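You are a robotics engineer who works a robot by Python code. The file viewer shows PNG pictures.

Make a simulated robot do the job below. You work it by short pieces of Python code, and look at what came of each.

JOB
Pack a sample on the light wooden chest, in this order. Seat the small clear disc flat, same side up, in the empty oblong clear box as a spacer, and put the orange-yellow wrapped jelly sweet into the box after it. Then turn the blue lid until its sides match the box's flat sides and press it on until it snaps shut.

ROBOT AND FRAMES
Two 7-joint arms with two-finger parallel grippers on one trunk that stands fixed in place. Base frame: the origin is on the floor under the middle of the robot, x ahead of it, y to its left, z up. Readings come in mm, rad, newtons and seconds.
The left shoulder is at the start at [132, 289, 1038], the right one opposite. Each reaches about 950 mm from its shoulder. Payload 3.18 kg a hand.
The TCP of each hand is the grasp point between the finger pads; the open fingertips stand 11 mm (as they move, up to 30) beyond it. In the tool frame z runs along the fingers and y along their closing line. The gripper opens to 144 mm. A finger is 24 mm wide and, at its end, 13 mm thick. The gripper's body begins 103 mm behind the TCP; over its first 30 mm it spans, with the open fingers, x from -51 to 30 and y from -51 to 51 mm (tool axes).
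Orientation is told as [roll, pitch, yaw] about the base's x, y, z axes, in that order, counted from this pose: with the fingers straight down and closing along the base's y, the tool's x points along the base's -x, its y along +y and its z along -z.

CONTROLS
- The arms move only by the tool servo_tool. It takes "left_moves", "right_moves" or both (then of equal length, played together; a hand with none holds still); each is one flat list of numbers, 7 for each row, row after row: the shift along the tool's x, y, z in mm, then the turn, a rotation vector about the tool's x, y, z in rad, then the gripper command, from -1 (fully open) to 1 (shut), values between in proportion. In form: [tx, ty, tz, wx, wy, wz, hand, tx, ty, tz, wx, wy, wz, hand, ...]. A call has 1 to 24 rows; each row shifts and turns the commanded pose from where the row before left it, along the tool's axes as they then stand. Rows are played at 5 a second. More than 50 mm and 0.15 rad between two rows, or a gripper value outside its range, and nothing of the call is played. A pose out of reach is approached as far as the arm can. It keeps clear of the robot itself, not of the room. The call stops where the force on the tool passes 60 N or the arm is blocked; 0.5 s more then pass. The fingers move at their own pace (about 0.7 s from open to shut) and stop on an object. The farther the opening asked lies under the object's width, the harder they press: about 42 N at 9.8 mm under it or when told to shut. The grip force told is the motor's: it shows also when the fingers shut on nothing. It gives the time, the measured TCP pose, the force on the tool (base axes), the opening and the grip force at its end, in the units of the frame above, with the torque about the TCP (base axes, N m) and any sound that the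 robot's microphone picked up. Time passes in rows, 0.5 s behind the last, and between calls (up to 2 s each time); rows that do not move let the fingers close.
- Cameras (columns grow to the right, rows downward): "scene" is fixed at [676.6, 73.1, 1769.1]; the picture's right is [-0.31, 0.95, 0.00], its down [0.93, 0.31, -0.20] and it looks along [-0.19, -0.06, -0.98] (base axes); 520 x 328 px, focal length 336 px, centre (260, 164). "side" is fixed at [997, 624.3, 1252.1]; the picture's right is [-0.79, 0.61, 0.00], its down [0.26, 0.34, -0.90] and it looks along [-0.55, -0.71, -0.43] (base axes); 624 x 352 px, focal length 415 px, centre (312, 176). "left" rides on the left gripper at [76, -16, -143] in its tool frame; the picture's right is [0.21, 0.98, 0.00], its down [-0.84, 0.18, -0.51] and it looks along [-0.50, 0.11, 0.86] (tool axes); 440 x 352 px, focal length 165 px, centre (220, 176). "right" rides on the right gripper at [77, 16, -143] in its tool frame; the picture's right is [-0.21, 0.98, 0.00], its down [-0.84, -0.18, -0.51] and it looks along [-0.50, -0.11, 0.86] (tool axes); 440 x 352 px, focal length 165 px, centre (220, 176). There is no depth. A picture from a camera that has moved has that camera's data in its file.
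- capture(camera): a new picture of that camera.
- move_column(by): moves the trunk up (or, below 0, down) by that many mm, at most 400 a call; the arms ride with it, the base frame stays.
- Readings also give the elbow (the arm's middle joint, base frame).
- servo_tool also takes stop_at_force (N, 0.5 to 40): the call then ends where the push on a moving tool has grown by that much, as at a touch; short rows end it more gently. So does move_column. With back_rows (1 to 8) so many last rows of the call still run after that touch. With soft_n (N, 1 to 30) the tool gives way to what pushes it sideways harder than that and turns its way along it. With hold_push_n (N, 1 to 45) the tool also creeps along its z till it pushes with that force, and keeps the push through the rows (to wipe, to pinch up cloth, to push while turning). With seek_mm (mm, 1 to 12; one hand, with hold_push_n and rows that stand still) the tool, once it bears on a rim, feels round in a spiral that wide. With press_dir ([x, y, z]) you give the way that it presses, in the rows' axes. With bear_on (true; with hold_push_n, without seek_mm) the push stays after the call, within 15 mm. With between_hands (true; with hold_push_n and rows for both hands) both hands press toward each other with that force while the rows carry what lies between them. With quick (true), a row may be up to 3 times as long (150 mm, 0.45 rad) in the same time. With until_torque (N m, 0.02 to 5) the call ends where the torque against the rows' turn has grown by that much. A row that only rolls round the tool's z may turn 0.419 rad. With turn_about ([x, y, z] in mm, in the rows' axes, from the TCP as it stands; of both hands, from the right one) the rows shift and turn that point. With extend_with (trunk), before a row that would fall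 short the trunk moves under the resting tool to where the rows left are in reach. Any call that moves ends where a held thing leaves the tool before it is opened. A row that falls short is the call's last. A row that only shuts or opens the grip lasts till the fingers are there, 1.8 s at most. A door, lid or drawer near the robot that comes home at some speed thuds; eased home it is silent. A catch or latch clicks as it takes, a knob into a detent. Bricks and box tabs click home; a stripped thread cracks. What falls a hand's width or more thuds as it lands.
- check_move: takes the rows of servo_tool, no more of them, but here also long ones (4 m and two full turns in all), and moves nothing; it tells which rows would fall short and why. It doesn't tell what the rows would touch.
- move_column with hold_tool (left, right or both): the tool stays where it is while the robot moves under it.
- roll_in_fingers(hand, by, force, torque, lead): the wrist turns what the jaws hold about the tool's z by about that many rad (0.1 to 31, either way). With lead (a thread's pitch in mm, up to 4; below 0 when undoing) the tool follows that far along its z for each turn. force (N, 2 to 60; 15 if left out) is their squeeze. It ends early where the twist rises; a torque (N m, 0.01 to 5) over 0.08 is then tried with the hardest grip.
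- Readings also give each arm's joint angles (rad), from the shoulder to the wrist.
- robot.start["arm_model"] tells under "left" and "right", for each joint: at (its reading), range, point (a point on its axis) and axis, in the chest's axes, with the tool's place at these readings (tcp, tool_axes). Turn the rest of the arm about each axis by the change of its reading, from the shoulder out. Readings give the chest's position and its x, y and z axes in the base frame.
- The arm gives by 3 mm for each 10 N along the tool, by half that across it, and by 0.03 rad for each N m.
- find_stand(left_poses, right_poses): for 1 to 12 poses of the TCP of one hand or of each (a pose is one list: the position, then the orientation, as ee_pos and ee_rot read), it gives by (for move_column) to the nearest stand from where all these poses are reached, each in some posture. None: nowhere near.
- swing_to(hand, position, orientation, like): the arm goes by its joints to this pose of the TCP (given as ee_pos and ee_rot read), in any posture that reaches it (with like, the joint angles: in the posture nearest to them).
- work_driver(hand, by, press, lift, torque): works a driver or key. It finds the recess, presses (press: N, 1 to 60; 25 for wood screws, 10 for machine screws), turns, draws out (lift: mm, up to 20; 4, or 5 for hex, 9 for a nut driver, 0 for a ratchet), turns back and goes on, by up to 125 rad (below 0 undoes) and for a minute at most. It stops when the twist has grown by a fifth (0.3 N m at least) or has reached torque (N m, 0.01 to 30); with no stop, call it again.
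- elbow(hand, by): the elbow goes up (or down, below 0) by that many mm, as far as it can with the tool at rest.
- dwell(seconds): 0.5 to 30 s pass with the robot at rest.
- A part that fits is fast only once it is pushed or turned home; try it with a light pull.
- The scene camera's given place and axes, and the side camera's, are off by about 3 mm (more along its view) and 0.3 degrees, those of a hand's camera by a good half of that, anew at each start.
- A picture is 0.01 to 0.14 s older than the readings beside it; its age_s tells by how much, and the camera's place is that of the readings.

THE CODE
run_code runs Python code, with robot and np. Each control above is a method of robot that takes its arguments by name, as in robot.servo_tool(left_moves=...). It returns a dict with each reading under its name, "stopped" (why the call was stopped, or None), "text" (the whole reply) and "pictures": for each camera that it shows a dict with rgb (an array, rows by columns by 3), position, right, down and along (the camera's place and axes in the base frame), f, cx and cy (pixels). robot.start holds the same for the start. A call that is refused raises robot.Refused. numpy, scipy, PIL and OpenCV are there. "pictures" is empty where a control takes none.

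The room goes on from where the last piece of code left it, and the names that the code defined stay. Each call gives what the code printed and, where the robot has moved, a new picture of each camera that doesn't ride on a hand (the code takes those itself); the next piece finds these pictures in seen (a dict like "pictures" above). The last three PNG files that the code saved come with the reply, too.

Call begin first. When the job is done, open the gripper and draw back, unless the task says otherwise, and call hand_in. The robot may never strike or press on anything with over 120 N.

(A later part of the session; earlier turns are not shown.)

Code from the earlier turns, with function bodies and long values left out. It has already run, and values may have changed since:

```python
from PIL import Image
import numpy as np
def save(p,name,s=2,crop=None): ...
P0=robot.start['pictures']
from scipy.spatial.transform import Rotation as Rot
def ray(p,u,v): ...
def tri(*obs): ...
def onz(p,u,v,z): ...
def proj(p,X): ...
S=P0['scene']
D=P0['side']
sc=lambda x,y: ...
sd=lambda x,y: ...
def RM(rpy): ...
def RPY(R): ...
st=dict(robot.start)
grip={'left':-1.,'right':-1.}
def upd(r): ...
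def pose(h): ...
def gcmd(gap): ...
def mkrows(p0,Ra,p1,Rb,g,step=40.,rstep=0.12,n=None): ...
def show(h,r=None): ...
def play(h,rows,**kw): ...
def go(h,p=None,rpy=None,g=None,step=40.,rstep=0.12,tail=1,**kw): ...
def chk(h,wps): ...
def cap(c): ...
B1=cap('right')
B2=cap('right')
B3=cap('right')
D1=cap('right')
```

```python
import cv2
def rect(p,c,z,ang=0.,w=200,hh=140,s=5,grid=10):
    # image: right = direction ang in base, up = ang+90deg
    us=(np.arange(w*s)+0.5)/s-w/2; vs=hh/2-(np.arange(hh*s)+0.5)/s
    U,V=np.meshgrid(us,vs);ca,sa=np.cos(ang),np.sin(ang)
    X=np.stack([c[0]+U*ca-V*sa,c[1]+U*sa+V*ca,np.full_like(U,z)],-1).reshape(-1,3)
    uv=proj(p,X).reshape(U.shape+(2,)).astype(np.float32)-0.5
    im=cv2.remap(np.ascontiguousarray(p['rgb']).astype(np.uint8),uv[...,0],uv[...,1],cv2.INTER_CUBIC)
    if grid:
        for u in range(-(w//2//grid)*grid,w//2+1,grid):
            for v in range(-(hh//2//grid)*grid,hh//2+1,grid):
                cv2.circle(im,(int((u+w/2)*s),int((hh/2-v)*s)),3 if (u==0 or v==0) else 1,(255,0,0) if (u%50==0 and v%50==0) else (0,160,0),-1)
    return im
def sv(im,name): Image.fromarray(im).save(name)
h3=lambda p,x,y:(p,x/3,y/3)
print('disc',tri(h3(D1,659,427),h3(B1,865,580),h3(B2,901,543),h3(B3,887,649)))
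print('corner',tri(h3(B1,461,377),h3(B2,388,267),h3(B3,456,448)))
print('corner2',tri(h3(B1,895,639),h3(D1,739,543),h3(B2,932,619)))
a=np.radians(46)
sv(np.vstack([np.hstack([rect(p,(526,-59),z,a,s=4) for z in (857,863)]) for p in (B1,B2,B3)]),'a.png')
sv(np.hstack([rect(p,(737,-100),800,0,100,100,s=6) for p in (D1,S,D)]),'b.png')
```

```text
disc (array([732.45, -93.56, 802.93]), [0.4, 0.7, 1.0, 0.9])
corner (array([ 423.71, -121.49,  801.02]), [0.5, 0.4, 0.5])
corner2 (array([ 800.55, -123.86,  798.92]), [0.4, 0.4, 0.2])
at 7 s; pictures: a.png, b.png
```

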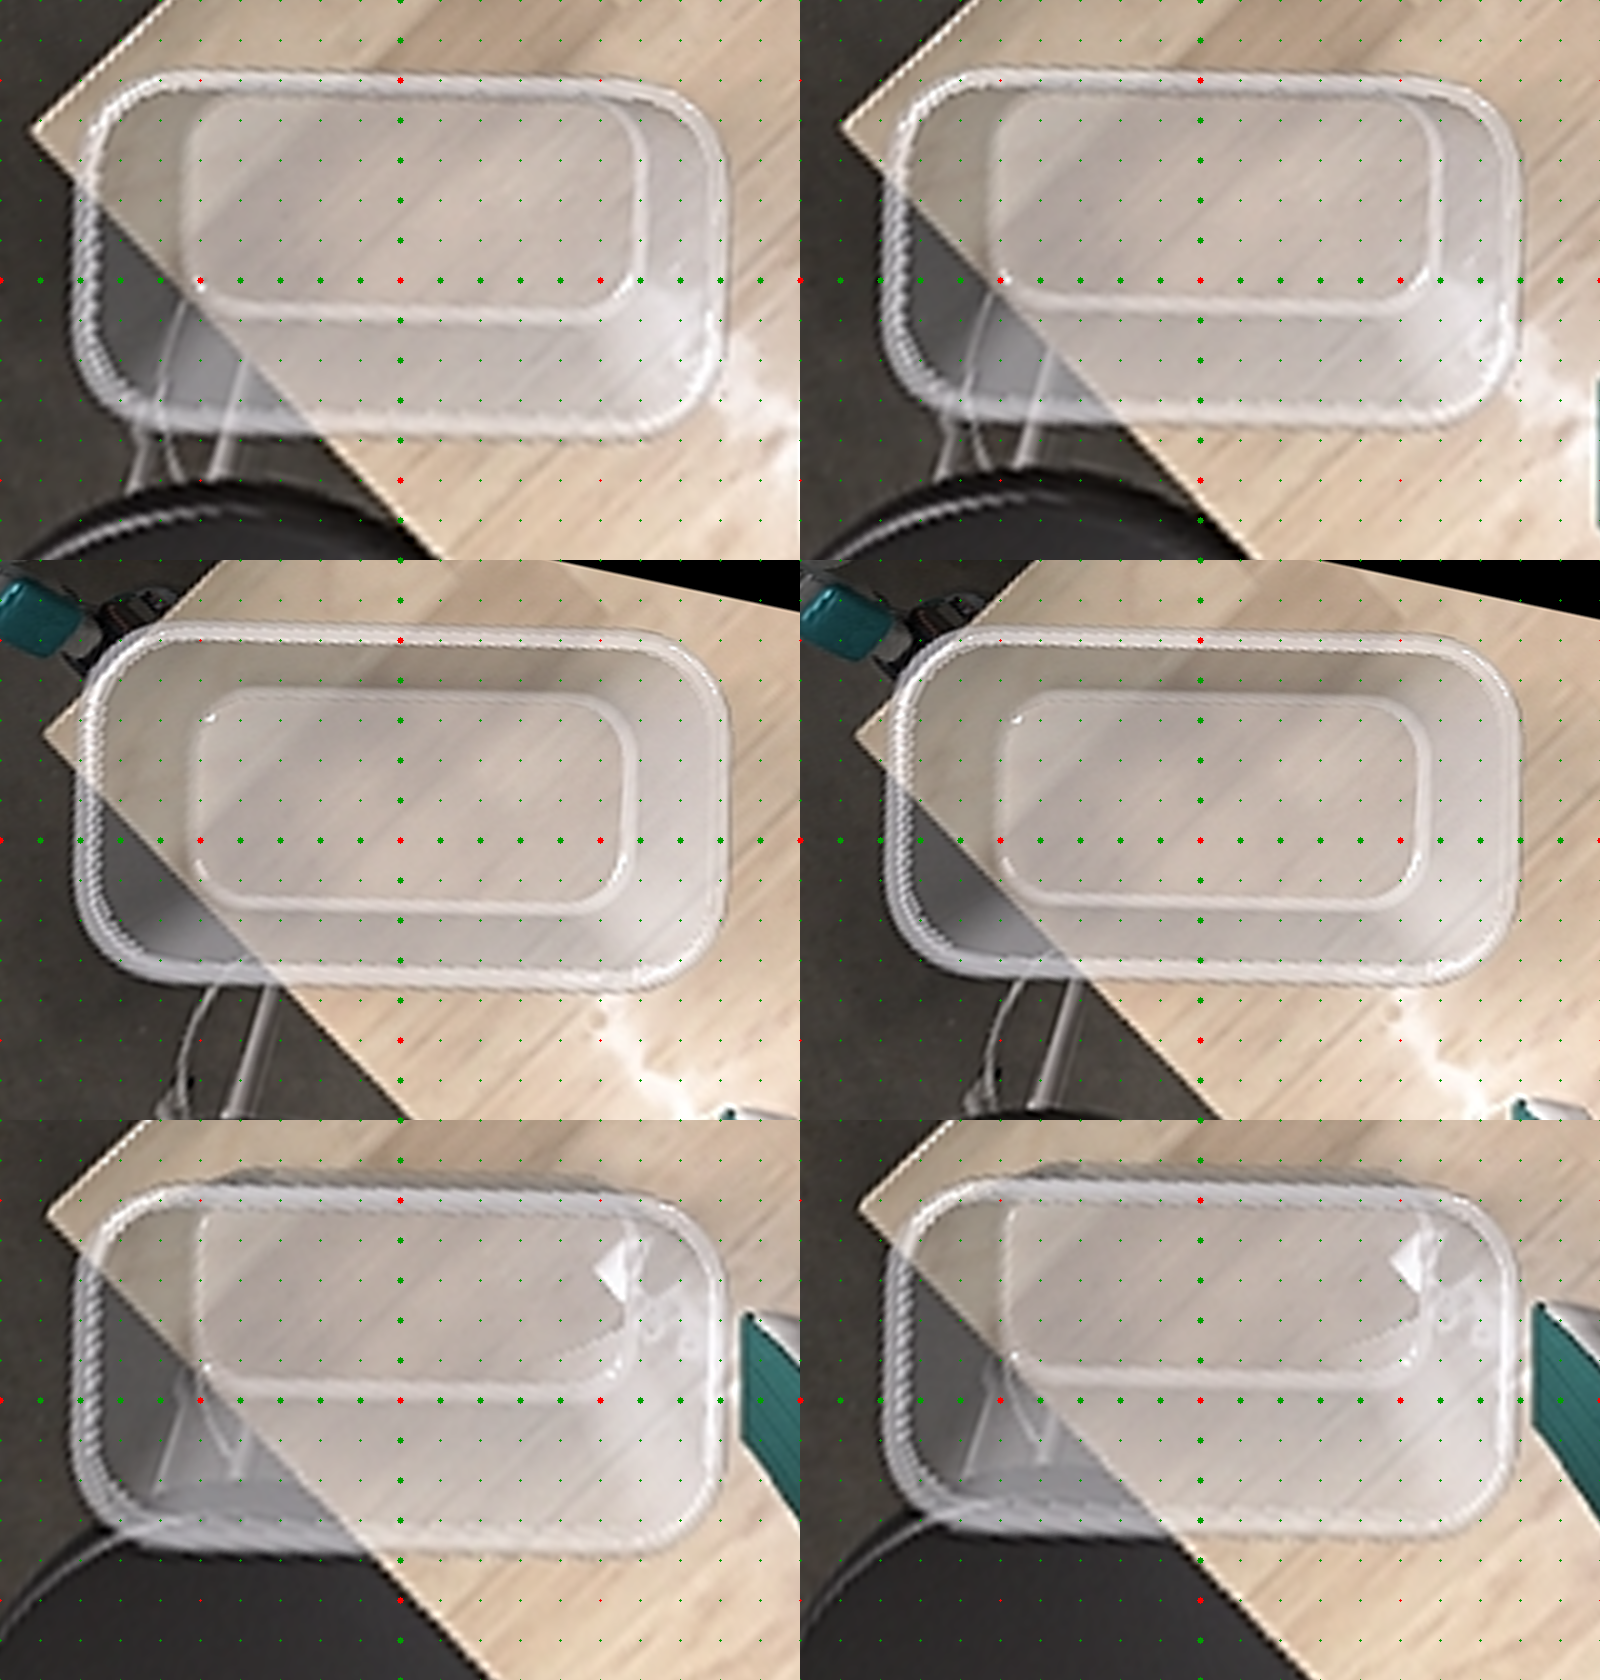

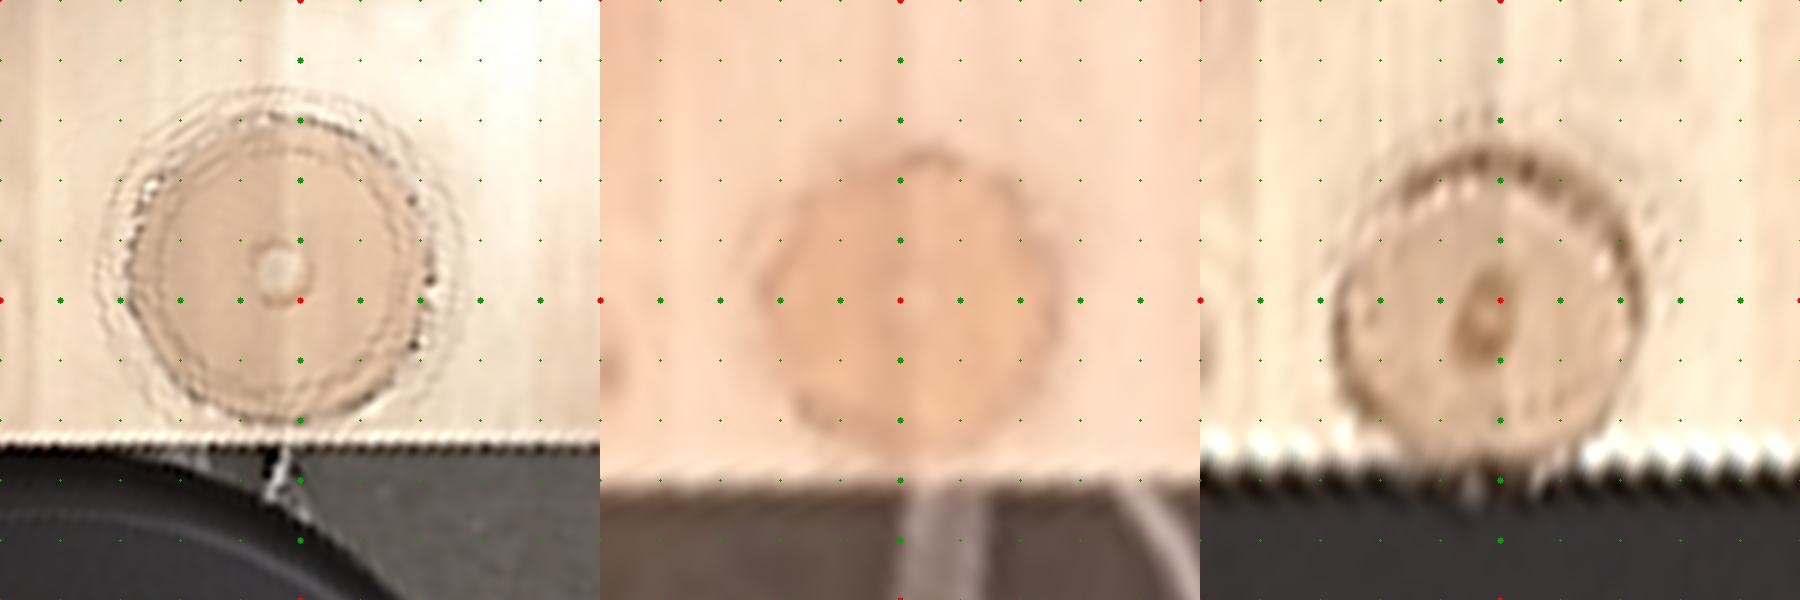

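```python
go('right',[734,-96,868],[0,0,-1.571],tail=3)
D2=cap('right')
r=play('right',[[0]*6+[-1]]*3)
G={}
for gap in (100,64,30):
    grip['right']=gcmd(gap)
    play('right',[[0]*6+[grip['right']]]*4)
    G[gap]=(cap('right'),st['right_finger_gap'],pose('right'))
def crop(p,box,s):
    im=Image.fromarray(np.array(p['rgb']).astype(np.uint8)).crop(box)
    return np.array(im.resize((im.width*s,im.height*s),Image.BICUBIC))
bx=(120,100,320,220)
sv(np.vstack([np.hstack([crop(D2,bx,4),crop(G[100][0],bx,4)]),np.hstack([crop(G[64][0],bx,4),crop(G[30][0],bx,4)])]),'a.png')
sv(np.hstack([rect(p,(733,-95),802,0,100,100,s=6) for p in (D1,D2)]),'b.png')
```

```text
right t 9.2 pos [734.8, -93.3, 869.8] rot [-0.001, -0.001, -1.571] F [0.1, -0.7, 0.6] T [0.0, 0.02, -0.02] gap 143.6 gf 0.1 stop None
   > right joints allow a turn about the tool's z of: [4.712, -1.571]
right t 9.9 pos [734.9, -93.4, 869.9] rot [0.001, -0.001, -1.569] F [-0.1, 0.1, 0.0] T [0.03, -0.01, 0.02] gap 143.6 gf 0.0 stop None
   > right joints allow a turn about the tool's z of: [4.712, -1.571]
right t 11.5 pos [734.8, -92.9, 869.9] rot [0.001, -0.001, -1.569] F [0.5, -0.2, -0.2] T [0.0, 0.0, 0.01] gap 100.2 gf 0.0 stop None
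   > right joints allow a turn about the tool's z of: [4.712, -1.571]
right t 12.9 pos [734.8, -92.9, 869.9] rot [0.001, -0.001, -1.569] F [-0.1, 0.0, 0.0] T [0.02, 0.01, -0.05] gap 64.2 gf 0.1 stop None
   > right joints allow a turn about the tool's z of: [4.712, -1.571]
right t 14.3 pos [734.8, -92.9, 869.9] rot [0.001, -0.001, -1.569] F [0.4, -0.8, -0.5] T [0.0, 0.01, -0.01] gap 30.5 gf 0.0 stop None
   > right joints allow a turn about the tool's z of: [4.712, -1.571]
at 14 s; pictures: scene, side, a.png, b.png
```

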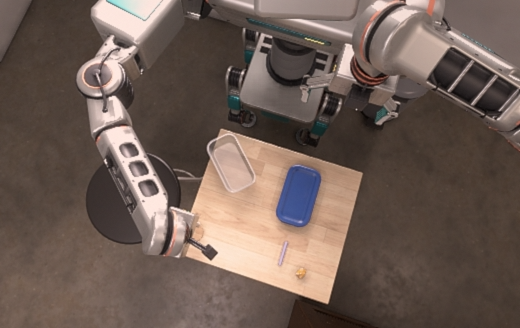

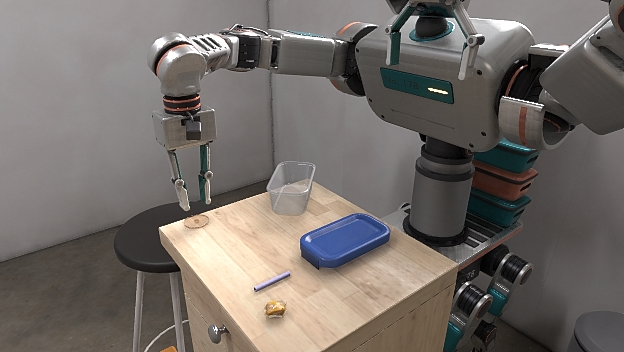

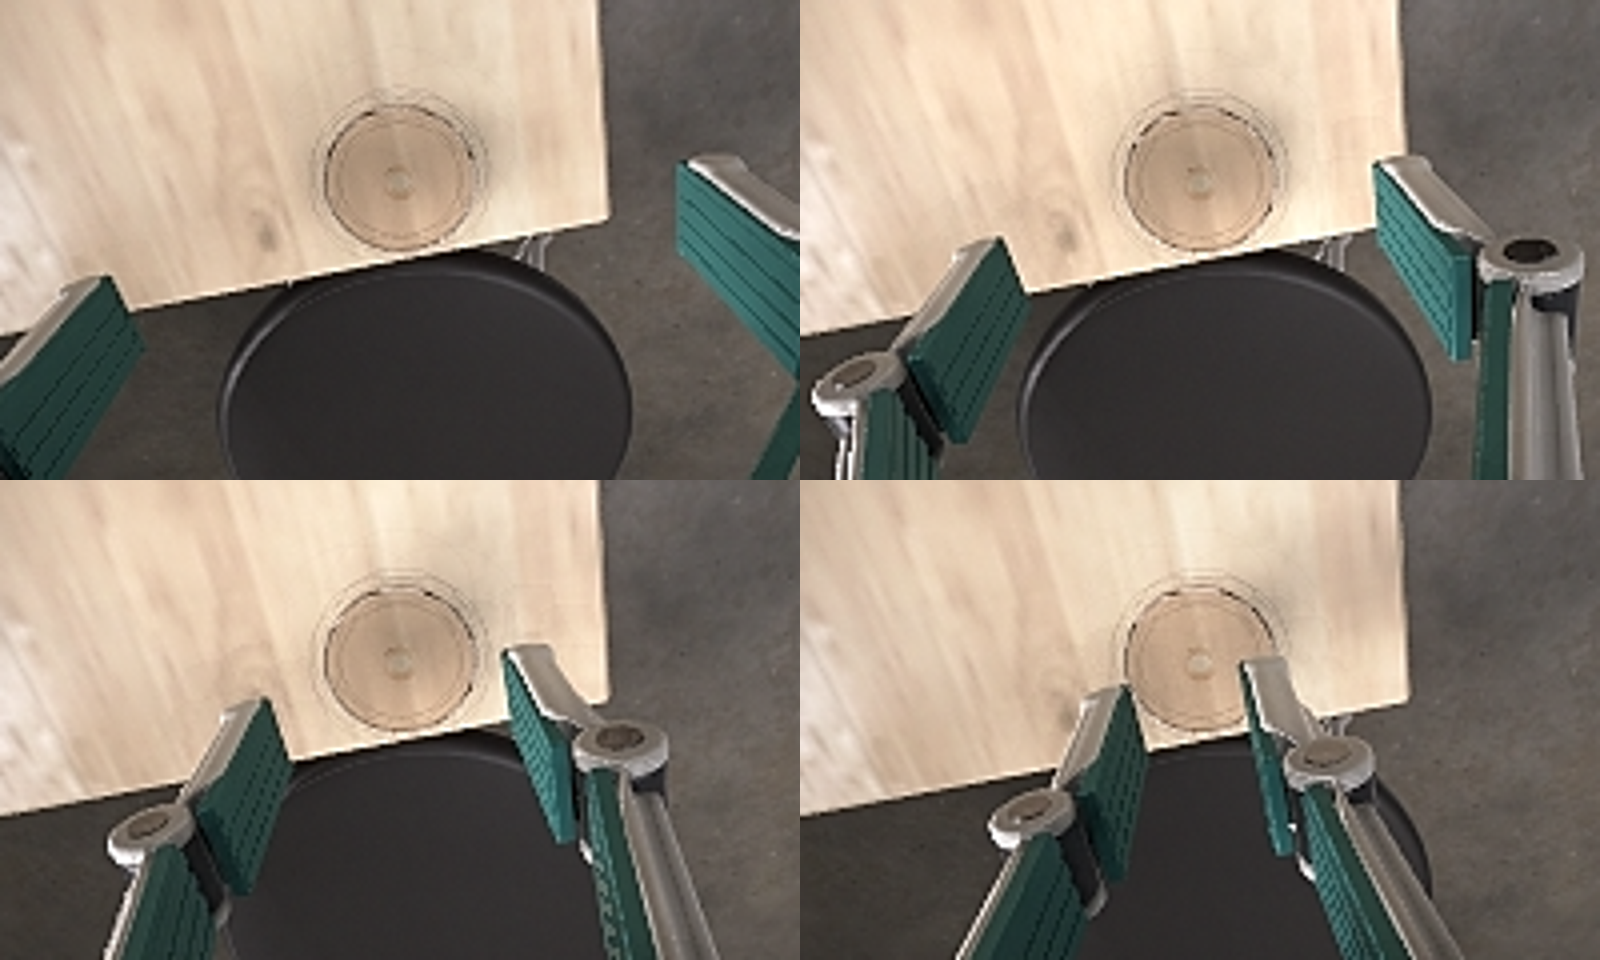

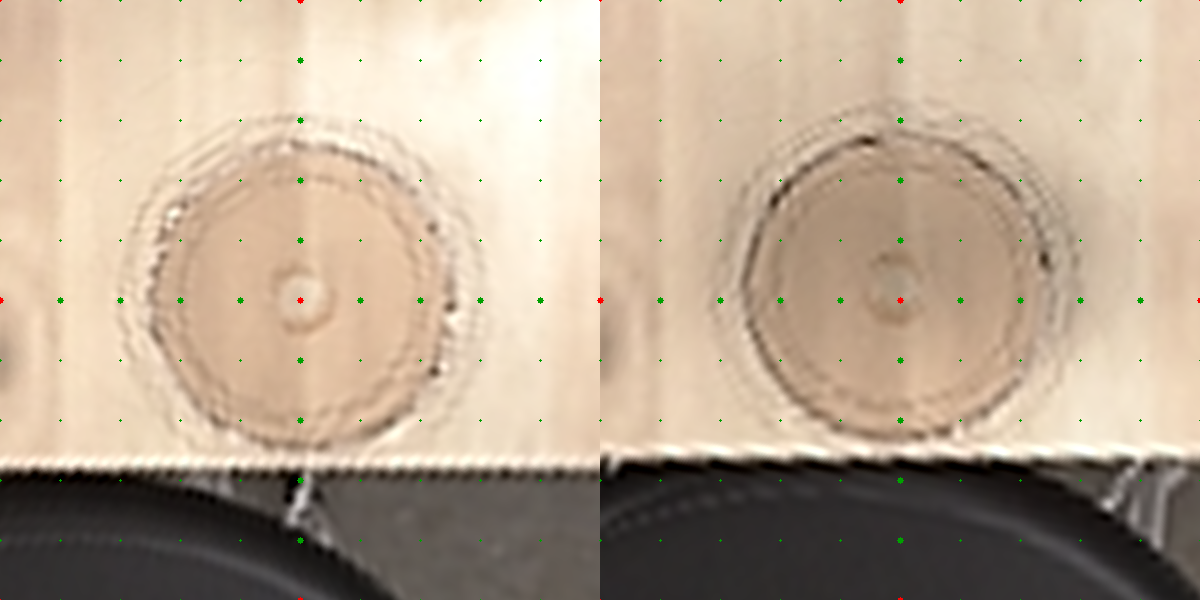

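```python
def totool(p,ps):
    t,R=ps
    q=dict(p);q['position']=R.T@(np.array(p['position'])-t)
    for k in('right','down','along'): q[k]=R.T@np.array(p[k])
    return q
CT=totool(G[64][0],G[64][2]);print({k:v for k,v in CT.items() if k!='rgb'})
def ony(p,u,v,y):
    o,d=ray(p,u,v);return o+d*(y-o[1])/d[1]
def onx(p,u,v,x):
    o,d=ray(p,u,v);return o+d*(x-o[0])/d[0]
pts={143.6:[(109,276),(146,347),(678,163),(677,249)],100.2:[(1002-800,237),(1031-800,294),(1373-800,163),(1378-800,232)],64.2:[(268,697-480),(294,762-480),(502,651-480),(506,715-480)],30.5:[(1129-800,684-480),(1147-800,745-480),(1240-800,662-480),(1247-800,722-480)]}
for g,pp in pts.items():
    q=[(120+x/4,100+y/4) for x,y in pp]
    print(g,'y-known',ony(CT,*q[0],-g/2),ony(CT,*q[1],-g/2),ony(CT,*q[2],g/2),ony(CT,*q[3],g/2))
    print('   x-known',onx(CT,*q[0],12),onx(CT,*q[1],-12),onx(CT,*q[2],12),onx(CT,*q[3],-12))
```

```text
{'position': array([  75.53,   13.78, -142.96]), 'right': array([-0.21,  0.98,  0.  ]), 'down': array([-0.84, -0.18, -0.51]), 'along': array([-0.5 , -0.11,  0.86]), 'f': 164.6, 'cx': 220.0, 'cy': 176.0, 'age_s': 0.016}
143.6 y-known [ 16.14 -71.8   -0.6 ] [ -5.87 -71.8    0.22] [ 7.77 71.8  20.17] [-17.36  71.8   20.82]
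   x-known [ 12.   -77.77   9.33] [-12.   -78.24  11.  ] [12.   68.18  9.99] [-12.    68.45  11.36]
100.2 y-known [ 17.38 -50.1    9.72] [ -1.95 -50.1   13.71] [ 4.51 50.1  43.32] [-18.36  50.1   44.3 ]
   x-known [ 12.   -56.01  23.86] [-12.   -58.39  34.03] [12.   46.27 23.66] [-12.    47.64  31.61]
64.2 y-known [ 19.04 -32.1    9.99] [ -1.85 -32.1   13.54] [-4.84 32.1  73.58] [-39.66  32.1   95.98]
   x-known [ 12.   -37.82  29.05] [-12.   -38.12  34.07] [12.   28.26 28.22] [-12.    27.7   38.61]
30.5 y-known [ 21.13 -15.25   4.82] [  3.99 -15.25   5.63] [ 113.91   15.25 -247.04] [ 108.26   15.25 -211.95]
   x-known [ 12.   -20.12  29.61] [-12.   -21.74  38.83] [12.   11.34 29.34] [-12.     9.84  41.56]
at 14 s; pictures: none, as the robot has not moved
```

```python
mount={'right':(np.array([77,16,-143.]),),'left':(np.array([76,-16,-143.]),)}
def camR(p): return np.stack([p['right'],p['down'],p['along']],1)
Rm={'right':RM(robot.start['right_ee_rot']).T@camR(P0['right']),'left':RM(robot.start['left_ee_rot']).T@camR(P0['left'])}
def campose(h,p):
    R=camR(p)@Rm[h].T
    return np.array(p['position'])-R@mount[h][0],R
np.set_printoptions(precision=4)
print(Rm)
meas=[[383.1,-171.0,1104.5],[528.2,-59.2,959.1],[567.7,-106.4,914.8],[506.3,-39.7,915.4],[733.7,-104.2,912.0],[738.7,-99.8,866.5],[734.8,-93.3,869.8]]
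tg=[None,[526,-62,960],[570,-105,915],[505,-40,915],[737,-100,915],[737,-100,865],[734,-96,868]]
pics=[P0['right'],B1,B2,B3,None,D1,D2]
c=campose('right',P0['right'])[0]
for i in range(7):
    if i: c=c+np.array(tg[i])-np.array(meas[i-1])
    cp=campose('right',pics[i]) if pics[i] is not None else None
    print(i,'cmd',c.round(1),'meas',meas[i],'cam',None if cp is None else (cp[0].round(1),RPY(cp[1])))
for g in G: print(campose('right',G[g][0])[0].round(1),G[g][2][0])
print(robot.capture(camera='right')['text'])
np.set_printoptions(precision=2)
```

```text
{'right': array([[-0.2088, -0.8421, -0.4974],
       [ 0.9779, -0.1799, -0.1061],
       [-0.0001, -0.5086,  0.861 ]]), 'left': array([[ 0.2103, -0.8422, -0.4965],
       [ 0.9776,  0.1813,  0.1066],
       [ 0.0002, -0.5077,  0.8615]])}
0 cmd [ 379.5 -171.5 1104.8] meas [383.1, -171.0, 1104.5] cam (array([ 379.5, -171.5, 1104.8]), array([0.   , 0.003, 0.   ]))
1 cmd [522.4 -62.5 960.3] meas [528.2, -59.2, 959.1] cam (array([526.5, -61. , 958.3]), array([ 0.0025,  0.0012, -0.7695]))
2 cmd [ 564.2 -108.3  916.2] meas [567.7, -106.4, 914.8] cam (array([ 565.1, -106.7,  914.5]), array([ 0.0034,  0.0035, -0.7675]))
3 cmd [501.5 -41.9 916.4] meas [506.3, -39.7, 915.4] cam (array([504.4, -40.9, 914.3]), array([ 0.0012, -0.0011, -0.7684]))
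4 cmd [ 732.2 -102.2  916. ] meas [733.7, -104.2, 912.0] cam None
5 cmd [735.5 -98.  869. ] meas [738.7, -99.8, 866.5] cam (array([737.2, -99.7, 866.9]), array([ 0.0015,  0.0001, -0.7747]))
6 cmd [730.8 -94.2 870.5] meas [734.8, -93.3, 869.8] cam (array([732.6, -94.5, 869.7]), array([ 0.    ,  0.0009, -1.5692]))
[732.6 -94.  869.7] [734.8 -92.9 869.9]
[732.6 -94.1 869.7] [734.8 -92.9 869.9]
[732.6 -94.  869.7] [734.8 -92.9 869.9]
taken
at 14 s; pictures: none, as the robot has not moved
```

```python
CAM={'right':dict(position=np.array([75.8,18.6,-143.]),right=CT['right'],down=CT['down'],along=CT['along'],f=164.6,cx=220.,cy=176.)}
def fixcam(h,p,ps=None):
    t,R=ps if ps is not None else pose(h)
    c=CAM[h];q=dict(p);q['position']=t+R@c['position']
    for k in('right','down','along'): q[k]=R@c[k]
    return q
print(onz(fixcam('right',G[64][0],G[64][2]),219.5,146,802))
print(onz(fixcam('right',D1,(np.array([738.7,-99.8,866.5]),RM([0,-0.001,-0.777]))),659/3,427/3,802))
go('right',g=gcmd(66),tail=3)
go('right',[737,-94,845],[0,0,-1.571],step=10,tail=2)
D3=fixcam('right',cap('right'))
sv(crop(D3,bx,6),'a.png')
sv(rect(D3,pose('right')[0],802,0,100,100,s=6),'b.png')
```

```text
[736.57 -92.7  802.  ]
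[736.49 -93.09 802.  ]
right t 15.7 pos [734.7, -92.9, 869.9] rot [0.001, -0.001, -1.569] F [0.5, 0.0, 0.5] T [-0.01, -0.02, 0.0] gap 65.3 gf 0.0 stop None
   > right joints allow a turn about the tool's z of: [4.712, -1.571]
right t 16.9 pos [736.8, -93.9, 845.8] rot [0.001, -0.001, -1.569] F [-0.3, 1.1, 1.0] T [-0.06, -0.03, 0.01] gap 65.3 gf 0.1 stop None
   > right joints allow a turn about the tool's z of: [4.538, -1.571]
at 17 s; pictures: scene, side, a.png, b.png
```

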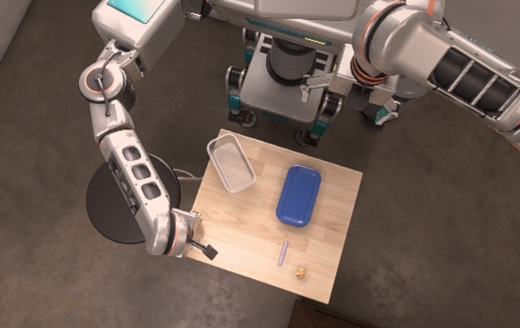

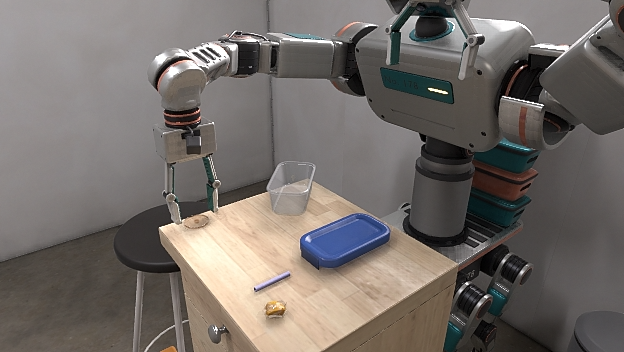

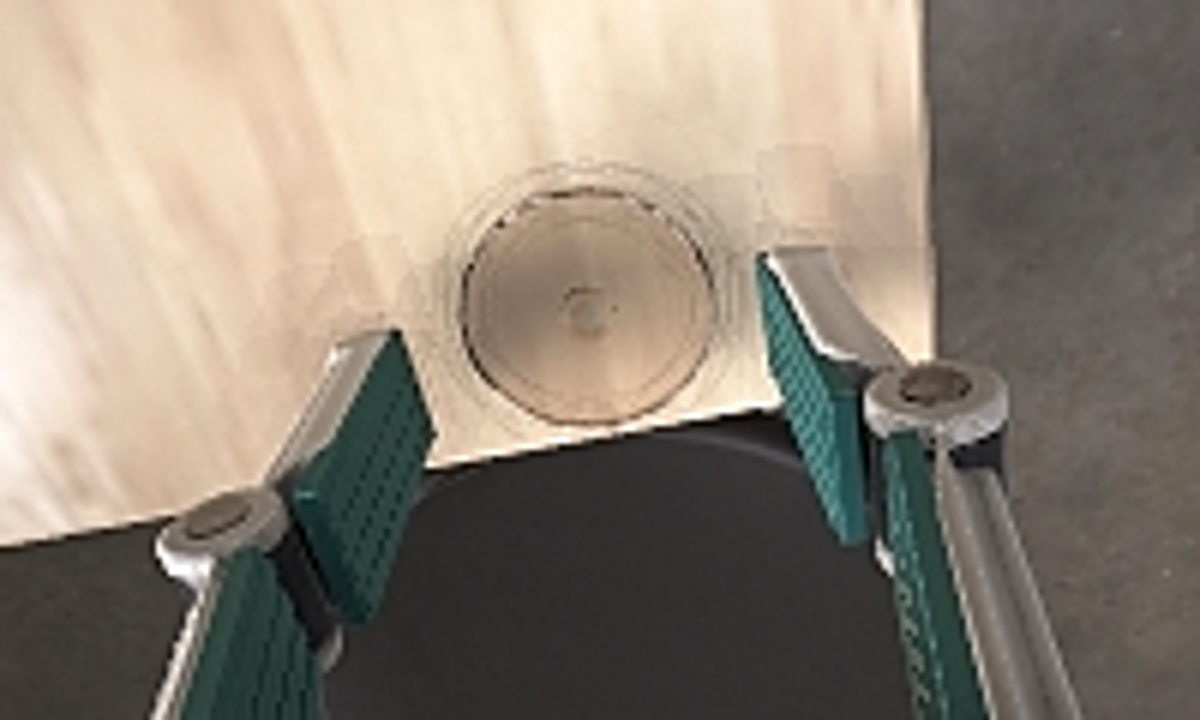

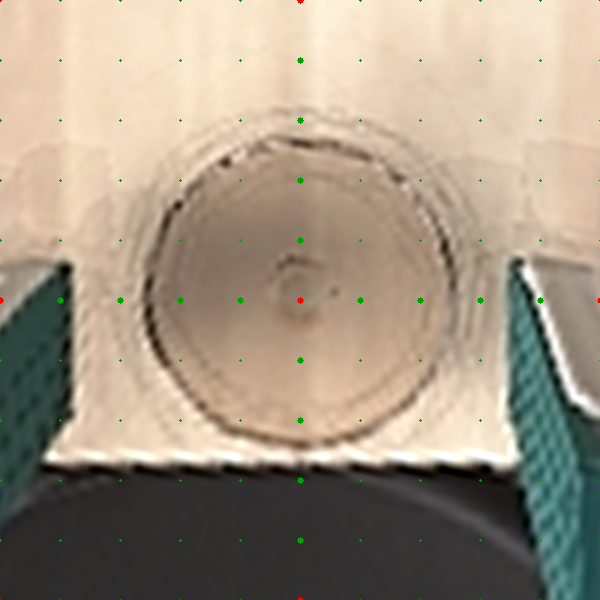

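```python
def rel(h,d,n=1,w=(0,0,0),tail=1,g=None,**kw):
    # shift d in base axes, turn w in base axes
    t,R=pose(h)
    if g is not None: grip[h]=g
    Rb=Rot.from_rotvec(w).as_matrix()@R
    rows=mkrows(t,R,t+np.array(d,float),Rb,grip[h],n=n)+[[0]*6+[grip[h]]]*tail
    return play(h,rows,**kw)
rel('right',[0,0.7,-9],n=3)
rel('right',[0,0,-14],n=14,stop_at_force=3)
D4=fixcam('right',cap('right'))
sv(crop(D4,bx,6),'a.png')
```

```text
right t 17.8 pos [735.4, -94.8, 835.2] rot [-0.001, -0.003, -1.569] F [0.1, -0.3, -0.2] T [0.04, 0.02, 0.0] gap 65.3 gf 0.0 stop None
   > right joints allow a turn about the tool's z of: [4.538, -1.571]
right t 20.4 pos [737.0, -94.4, 828.9] rot [-0.001, -0.001, -1.569] F [1.1, 0.5, 0.3] T [-0.01, 0.04, -0.01] gap 65.6 gf 0.2 stop stopped in row 10 (right hand): the force on the tool changed by as much as was asked; the commanded pose now lies on the row's line, as far along as the tool got
   > right joints allow a turn about the tool's z of: [4.538, -1.745]
   > stopped in row 10 (right hand): the force on the tool changed by as much as was asked; the commanded pose now lies on the row's line, as far along as the tool got
at 20 s; pictures: scene, side, a.png
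```

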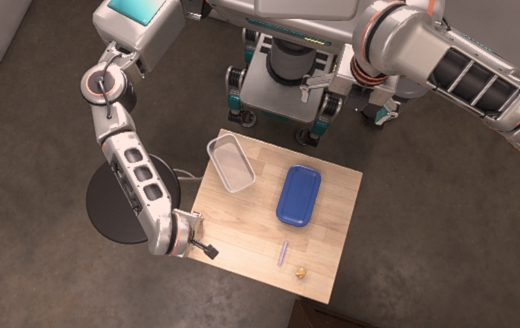

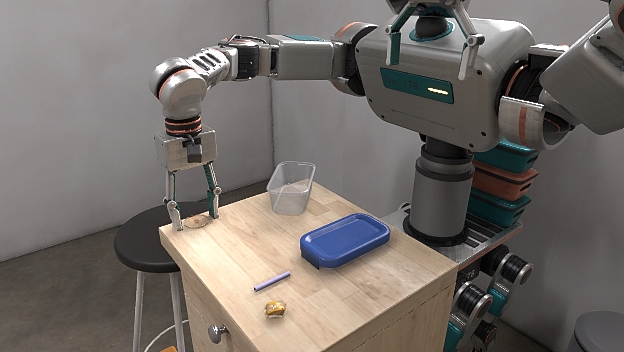

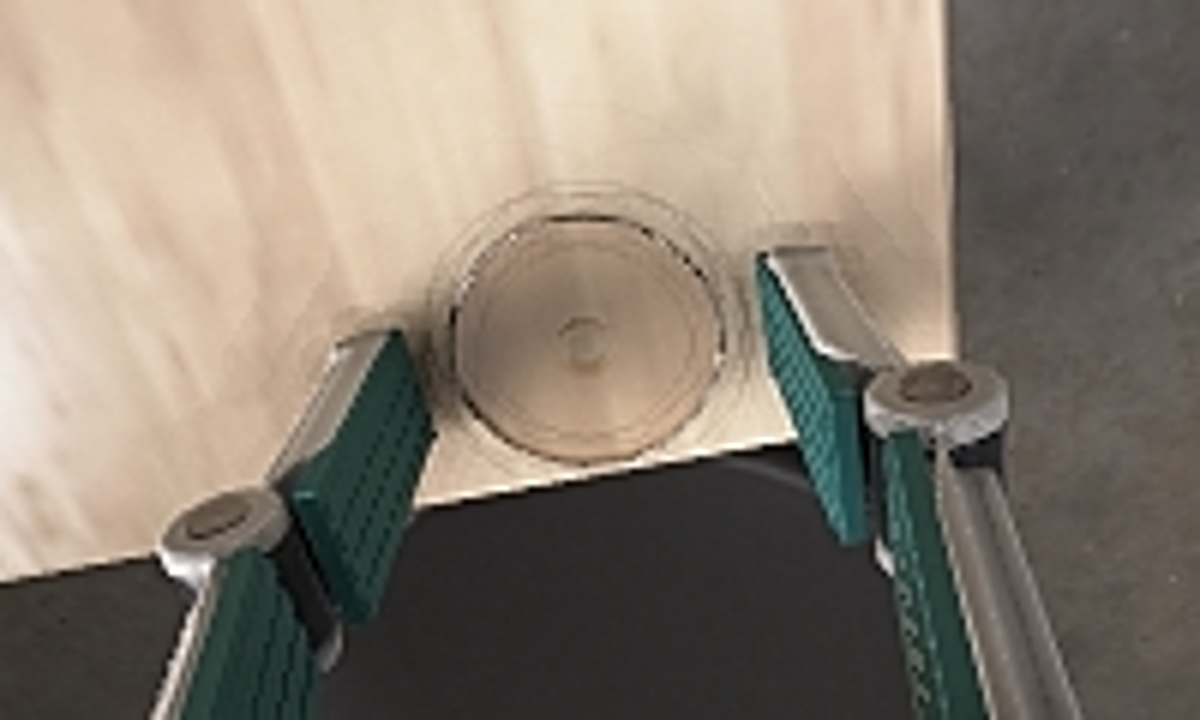

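```python
rel('right',[0,0,0.7],n=1)
rows=[[0]*6+[gcmd(g)] for g in (60,56,52,48,45,45,45,45)]
grip['right']=gcmd(45)
play('right',rows)
D5=fixcam('right',cap('right'))
sv(crop(D5,bx,6),'a.png')
```

```text
right t 20.9 pos [736.6, -92.7, 828.5] rot [-0.001, -0.001, -1.569] F [-0.6, 0.3, 0.0] T [0.01, 0.03, -0.01] gap 65.6 gf 0.1 stop None
   > right joints allow a turn about the tool's z of: [4.538, -1.745]
right t 23.5 pos [735.5, -93.8, 829.3] rot [-0.001, -0.001, -1.569] F [-0.6, 0.5, -0.3] T [0.0, 0.01, -0.04] gap 51.8 gf 23.4 stop None
   > right joints allow a turn about the tool's z of: [4.538, -1.745]
at 24 s; pictures: scene, side, a.png
```

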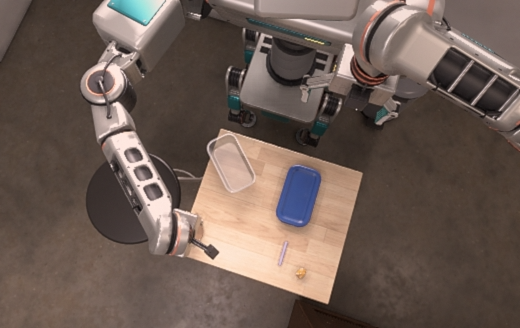

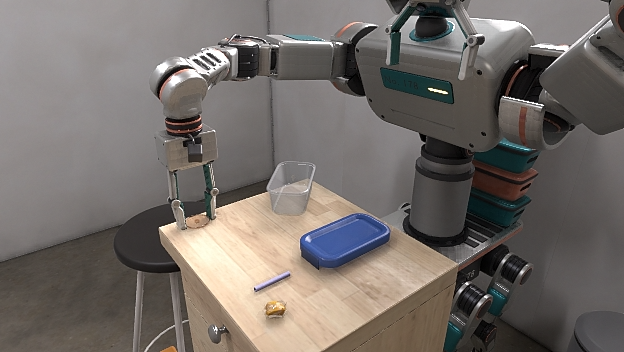

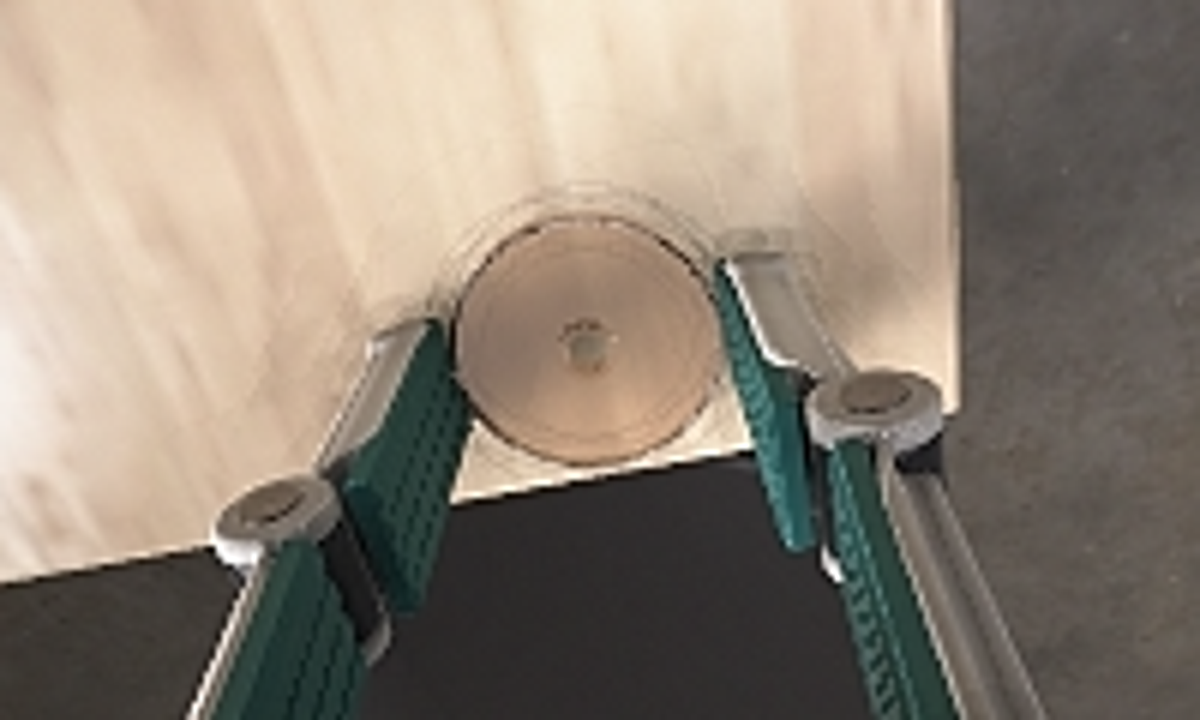

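```python
rel('right',[0,0,6],n=3)
rel('right',[-15,35,14],n=5)
D6=fixcam('right',cap('right'))
sv(crop(D6,bx,6),'a.png')
sv(crop(cap('side'),(150,170,270,250),8),'b.png')
```

```text
right t 24.6 pos [737.1, -93.9, 834.2] rot [-0.001, -0.001, -1.569] F [0.4, -1.8, -0.8] T [0.01, 0.0, 0.01] gap 51.8 gf 23.4 stop None
   > right joints allow a turn about the tool's z of: [4.538, -1.571]
right t 26.0 pos [720.8, -59.2, 848.6] rot [-0.001, -0.003, -1.569] F [-0.6, -0.2, 0.2] T [0.01, -0.01, 0.02] gap 51.8 gf 23.5 stop None
   > right joints allow a turn about the tool's z of: [4.538, -1.745]
at 26 s; pictures: scene, side, a.png, b.png
```

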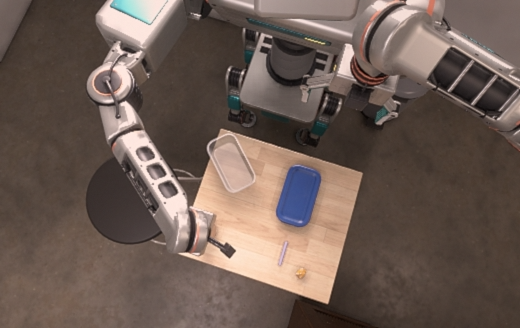

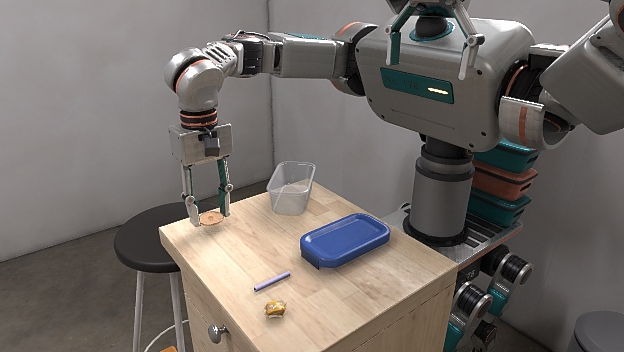

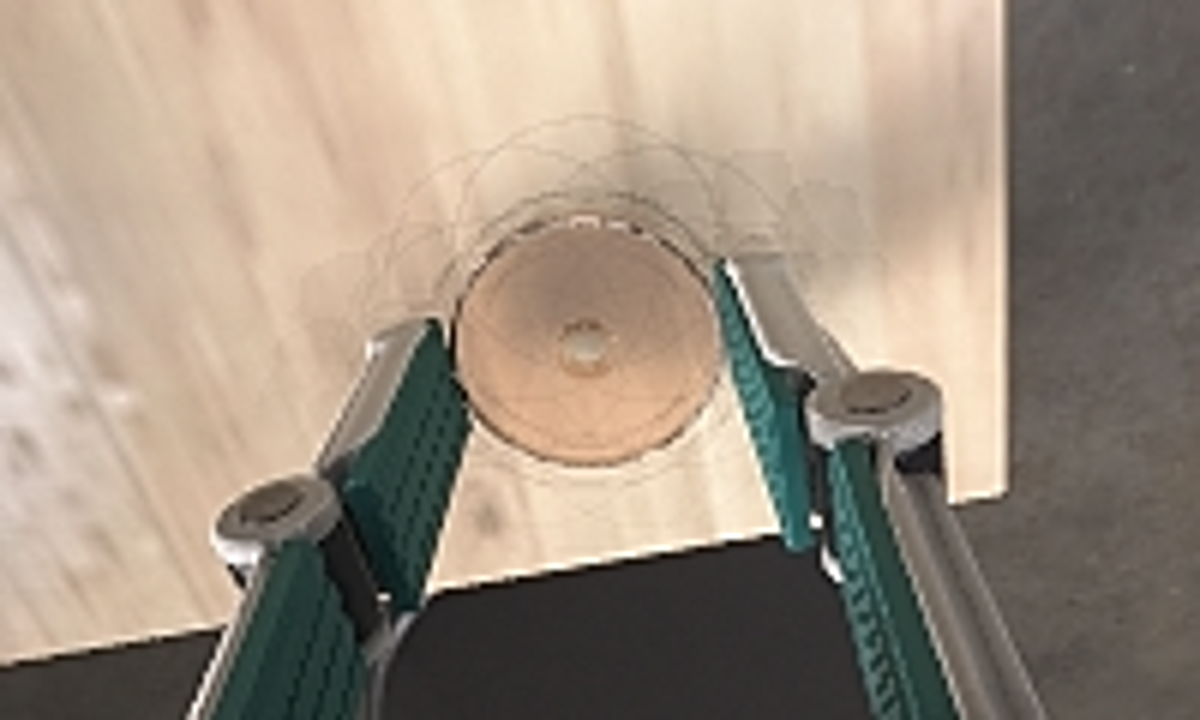

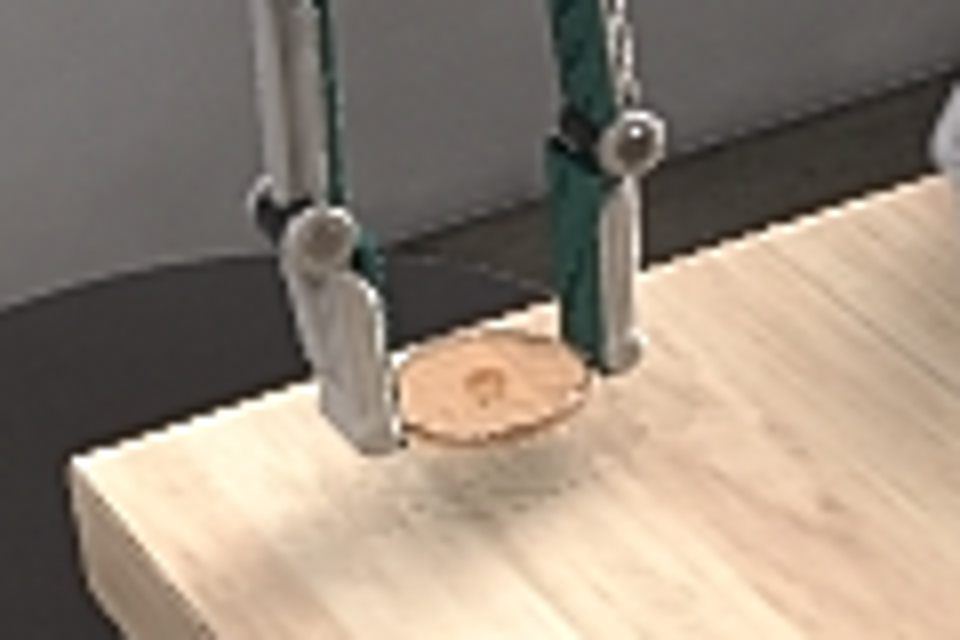

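```python
go('right',[700,-55,915],[0,0,-1.571],step=15)
go('right',[524,-52,915],[0,0,-0.785],step=15,rstep=0.06,tail=2)
B4=fixcam('right',cap('right'))
B1f=fixcam('right',B1,(np.array([528.2,-59.2,959.1]),RM([0.001,-0.001,-0.769])))
B2f=fixcam('right',B2,(np.array([567.7,-106.4,914.8]),RM([0.001,0.003,-0.768])))
B3f=fixcam('right',B3,(np.array([506.3,-39.7,915.4]),RM([0.001,-0.002,-0.77])))
a=np.radians(45)
ims=[rect(p,(524,-52),859,a,s=4) for p in (B1f,B2f,B3f,B4)]
sv(np.vstack([np.hstack(ims[:2]),np.hstack(ims[2:])]),'a.png')
ims=[rect(p,(524,-52),801,a,s=4) for p in (B1f,B2f,B3f,B4)]
sv(np.vstack([np.hstack(ims[:2]),np.hstack(ims[2:])]),'b.png')
```

```text
right t 27.7 pos [700.7, -54.3, 915.3] rot [-0.001, -0.001, -1.569] F [0.7, -0.2, 0.2] T [-0.02, -0.02, -0.04] gap 49.1 gf 15.5 stop None
   > right joints allow a turn about the tool's z of: [4.538, -1.745]
right t 31.0 pos [524.9, -51.8, 917.0] rot [0.002, 0.001, -0.789] F [0.7, 0.3, -0.3] T [0.0, 0.01, -0.03] gap 49.1 gf 15.3 stop None
   > right joints allow a turn about the tool's z of: [5.061, -1.396]
at 31 s; pictures: scene, side, a.png, b.png
```

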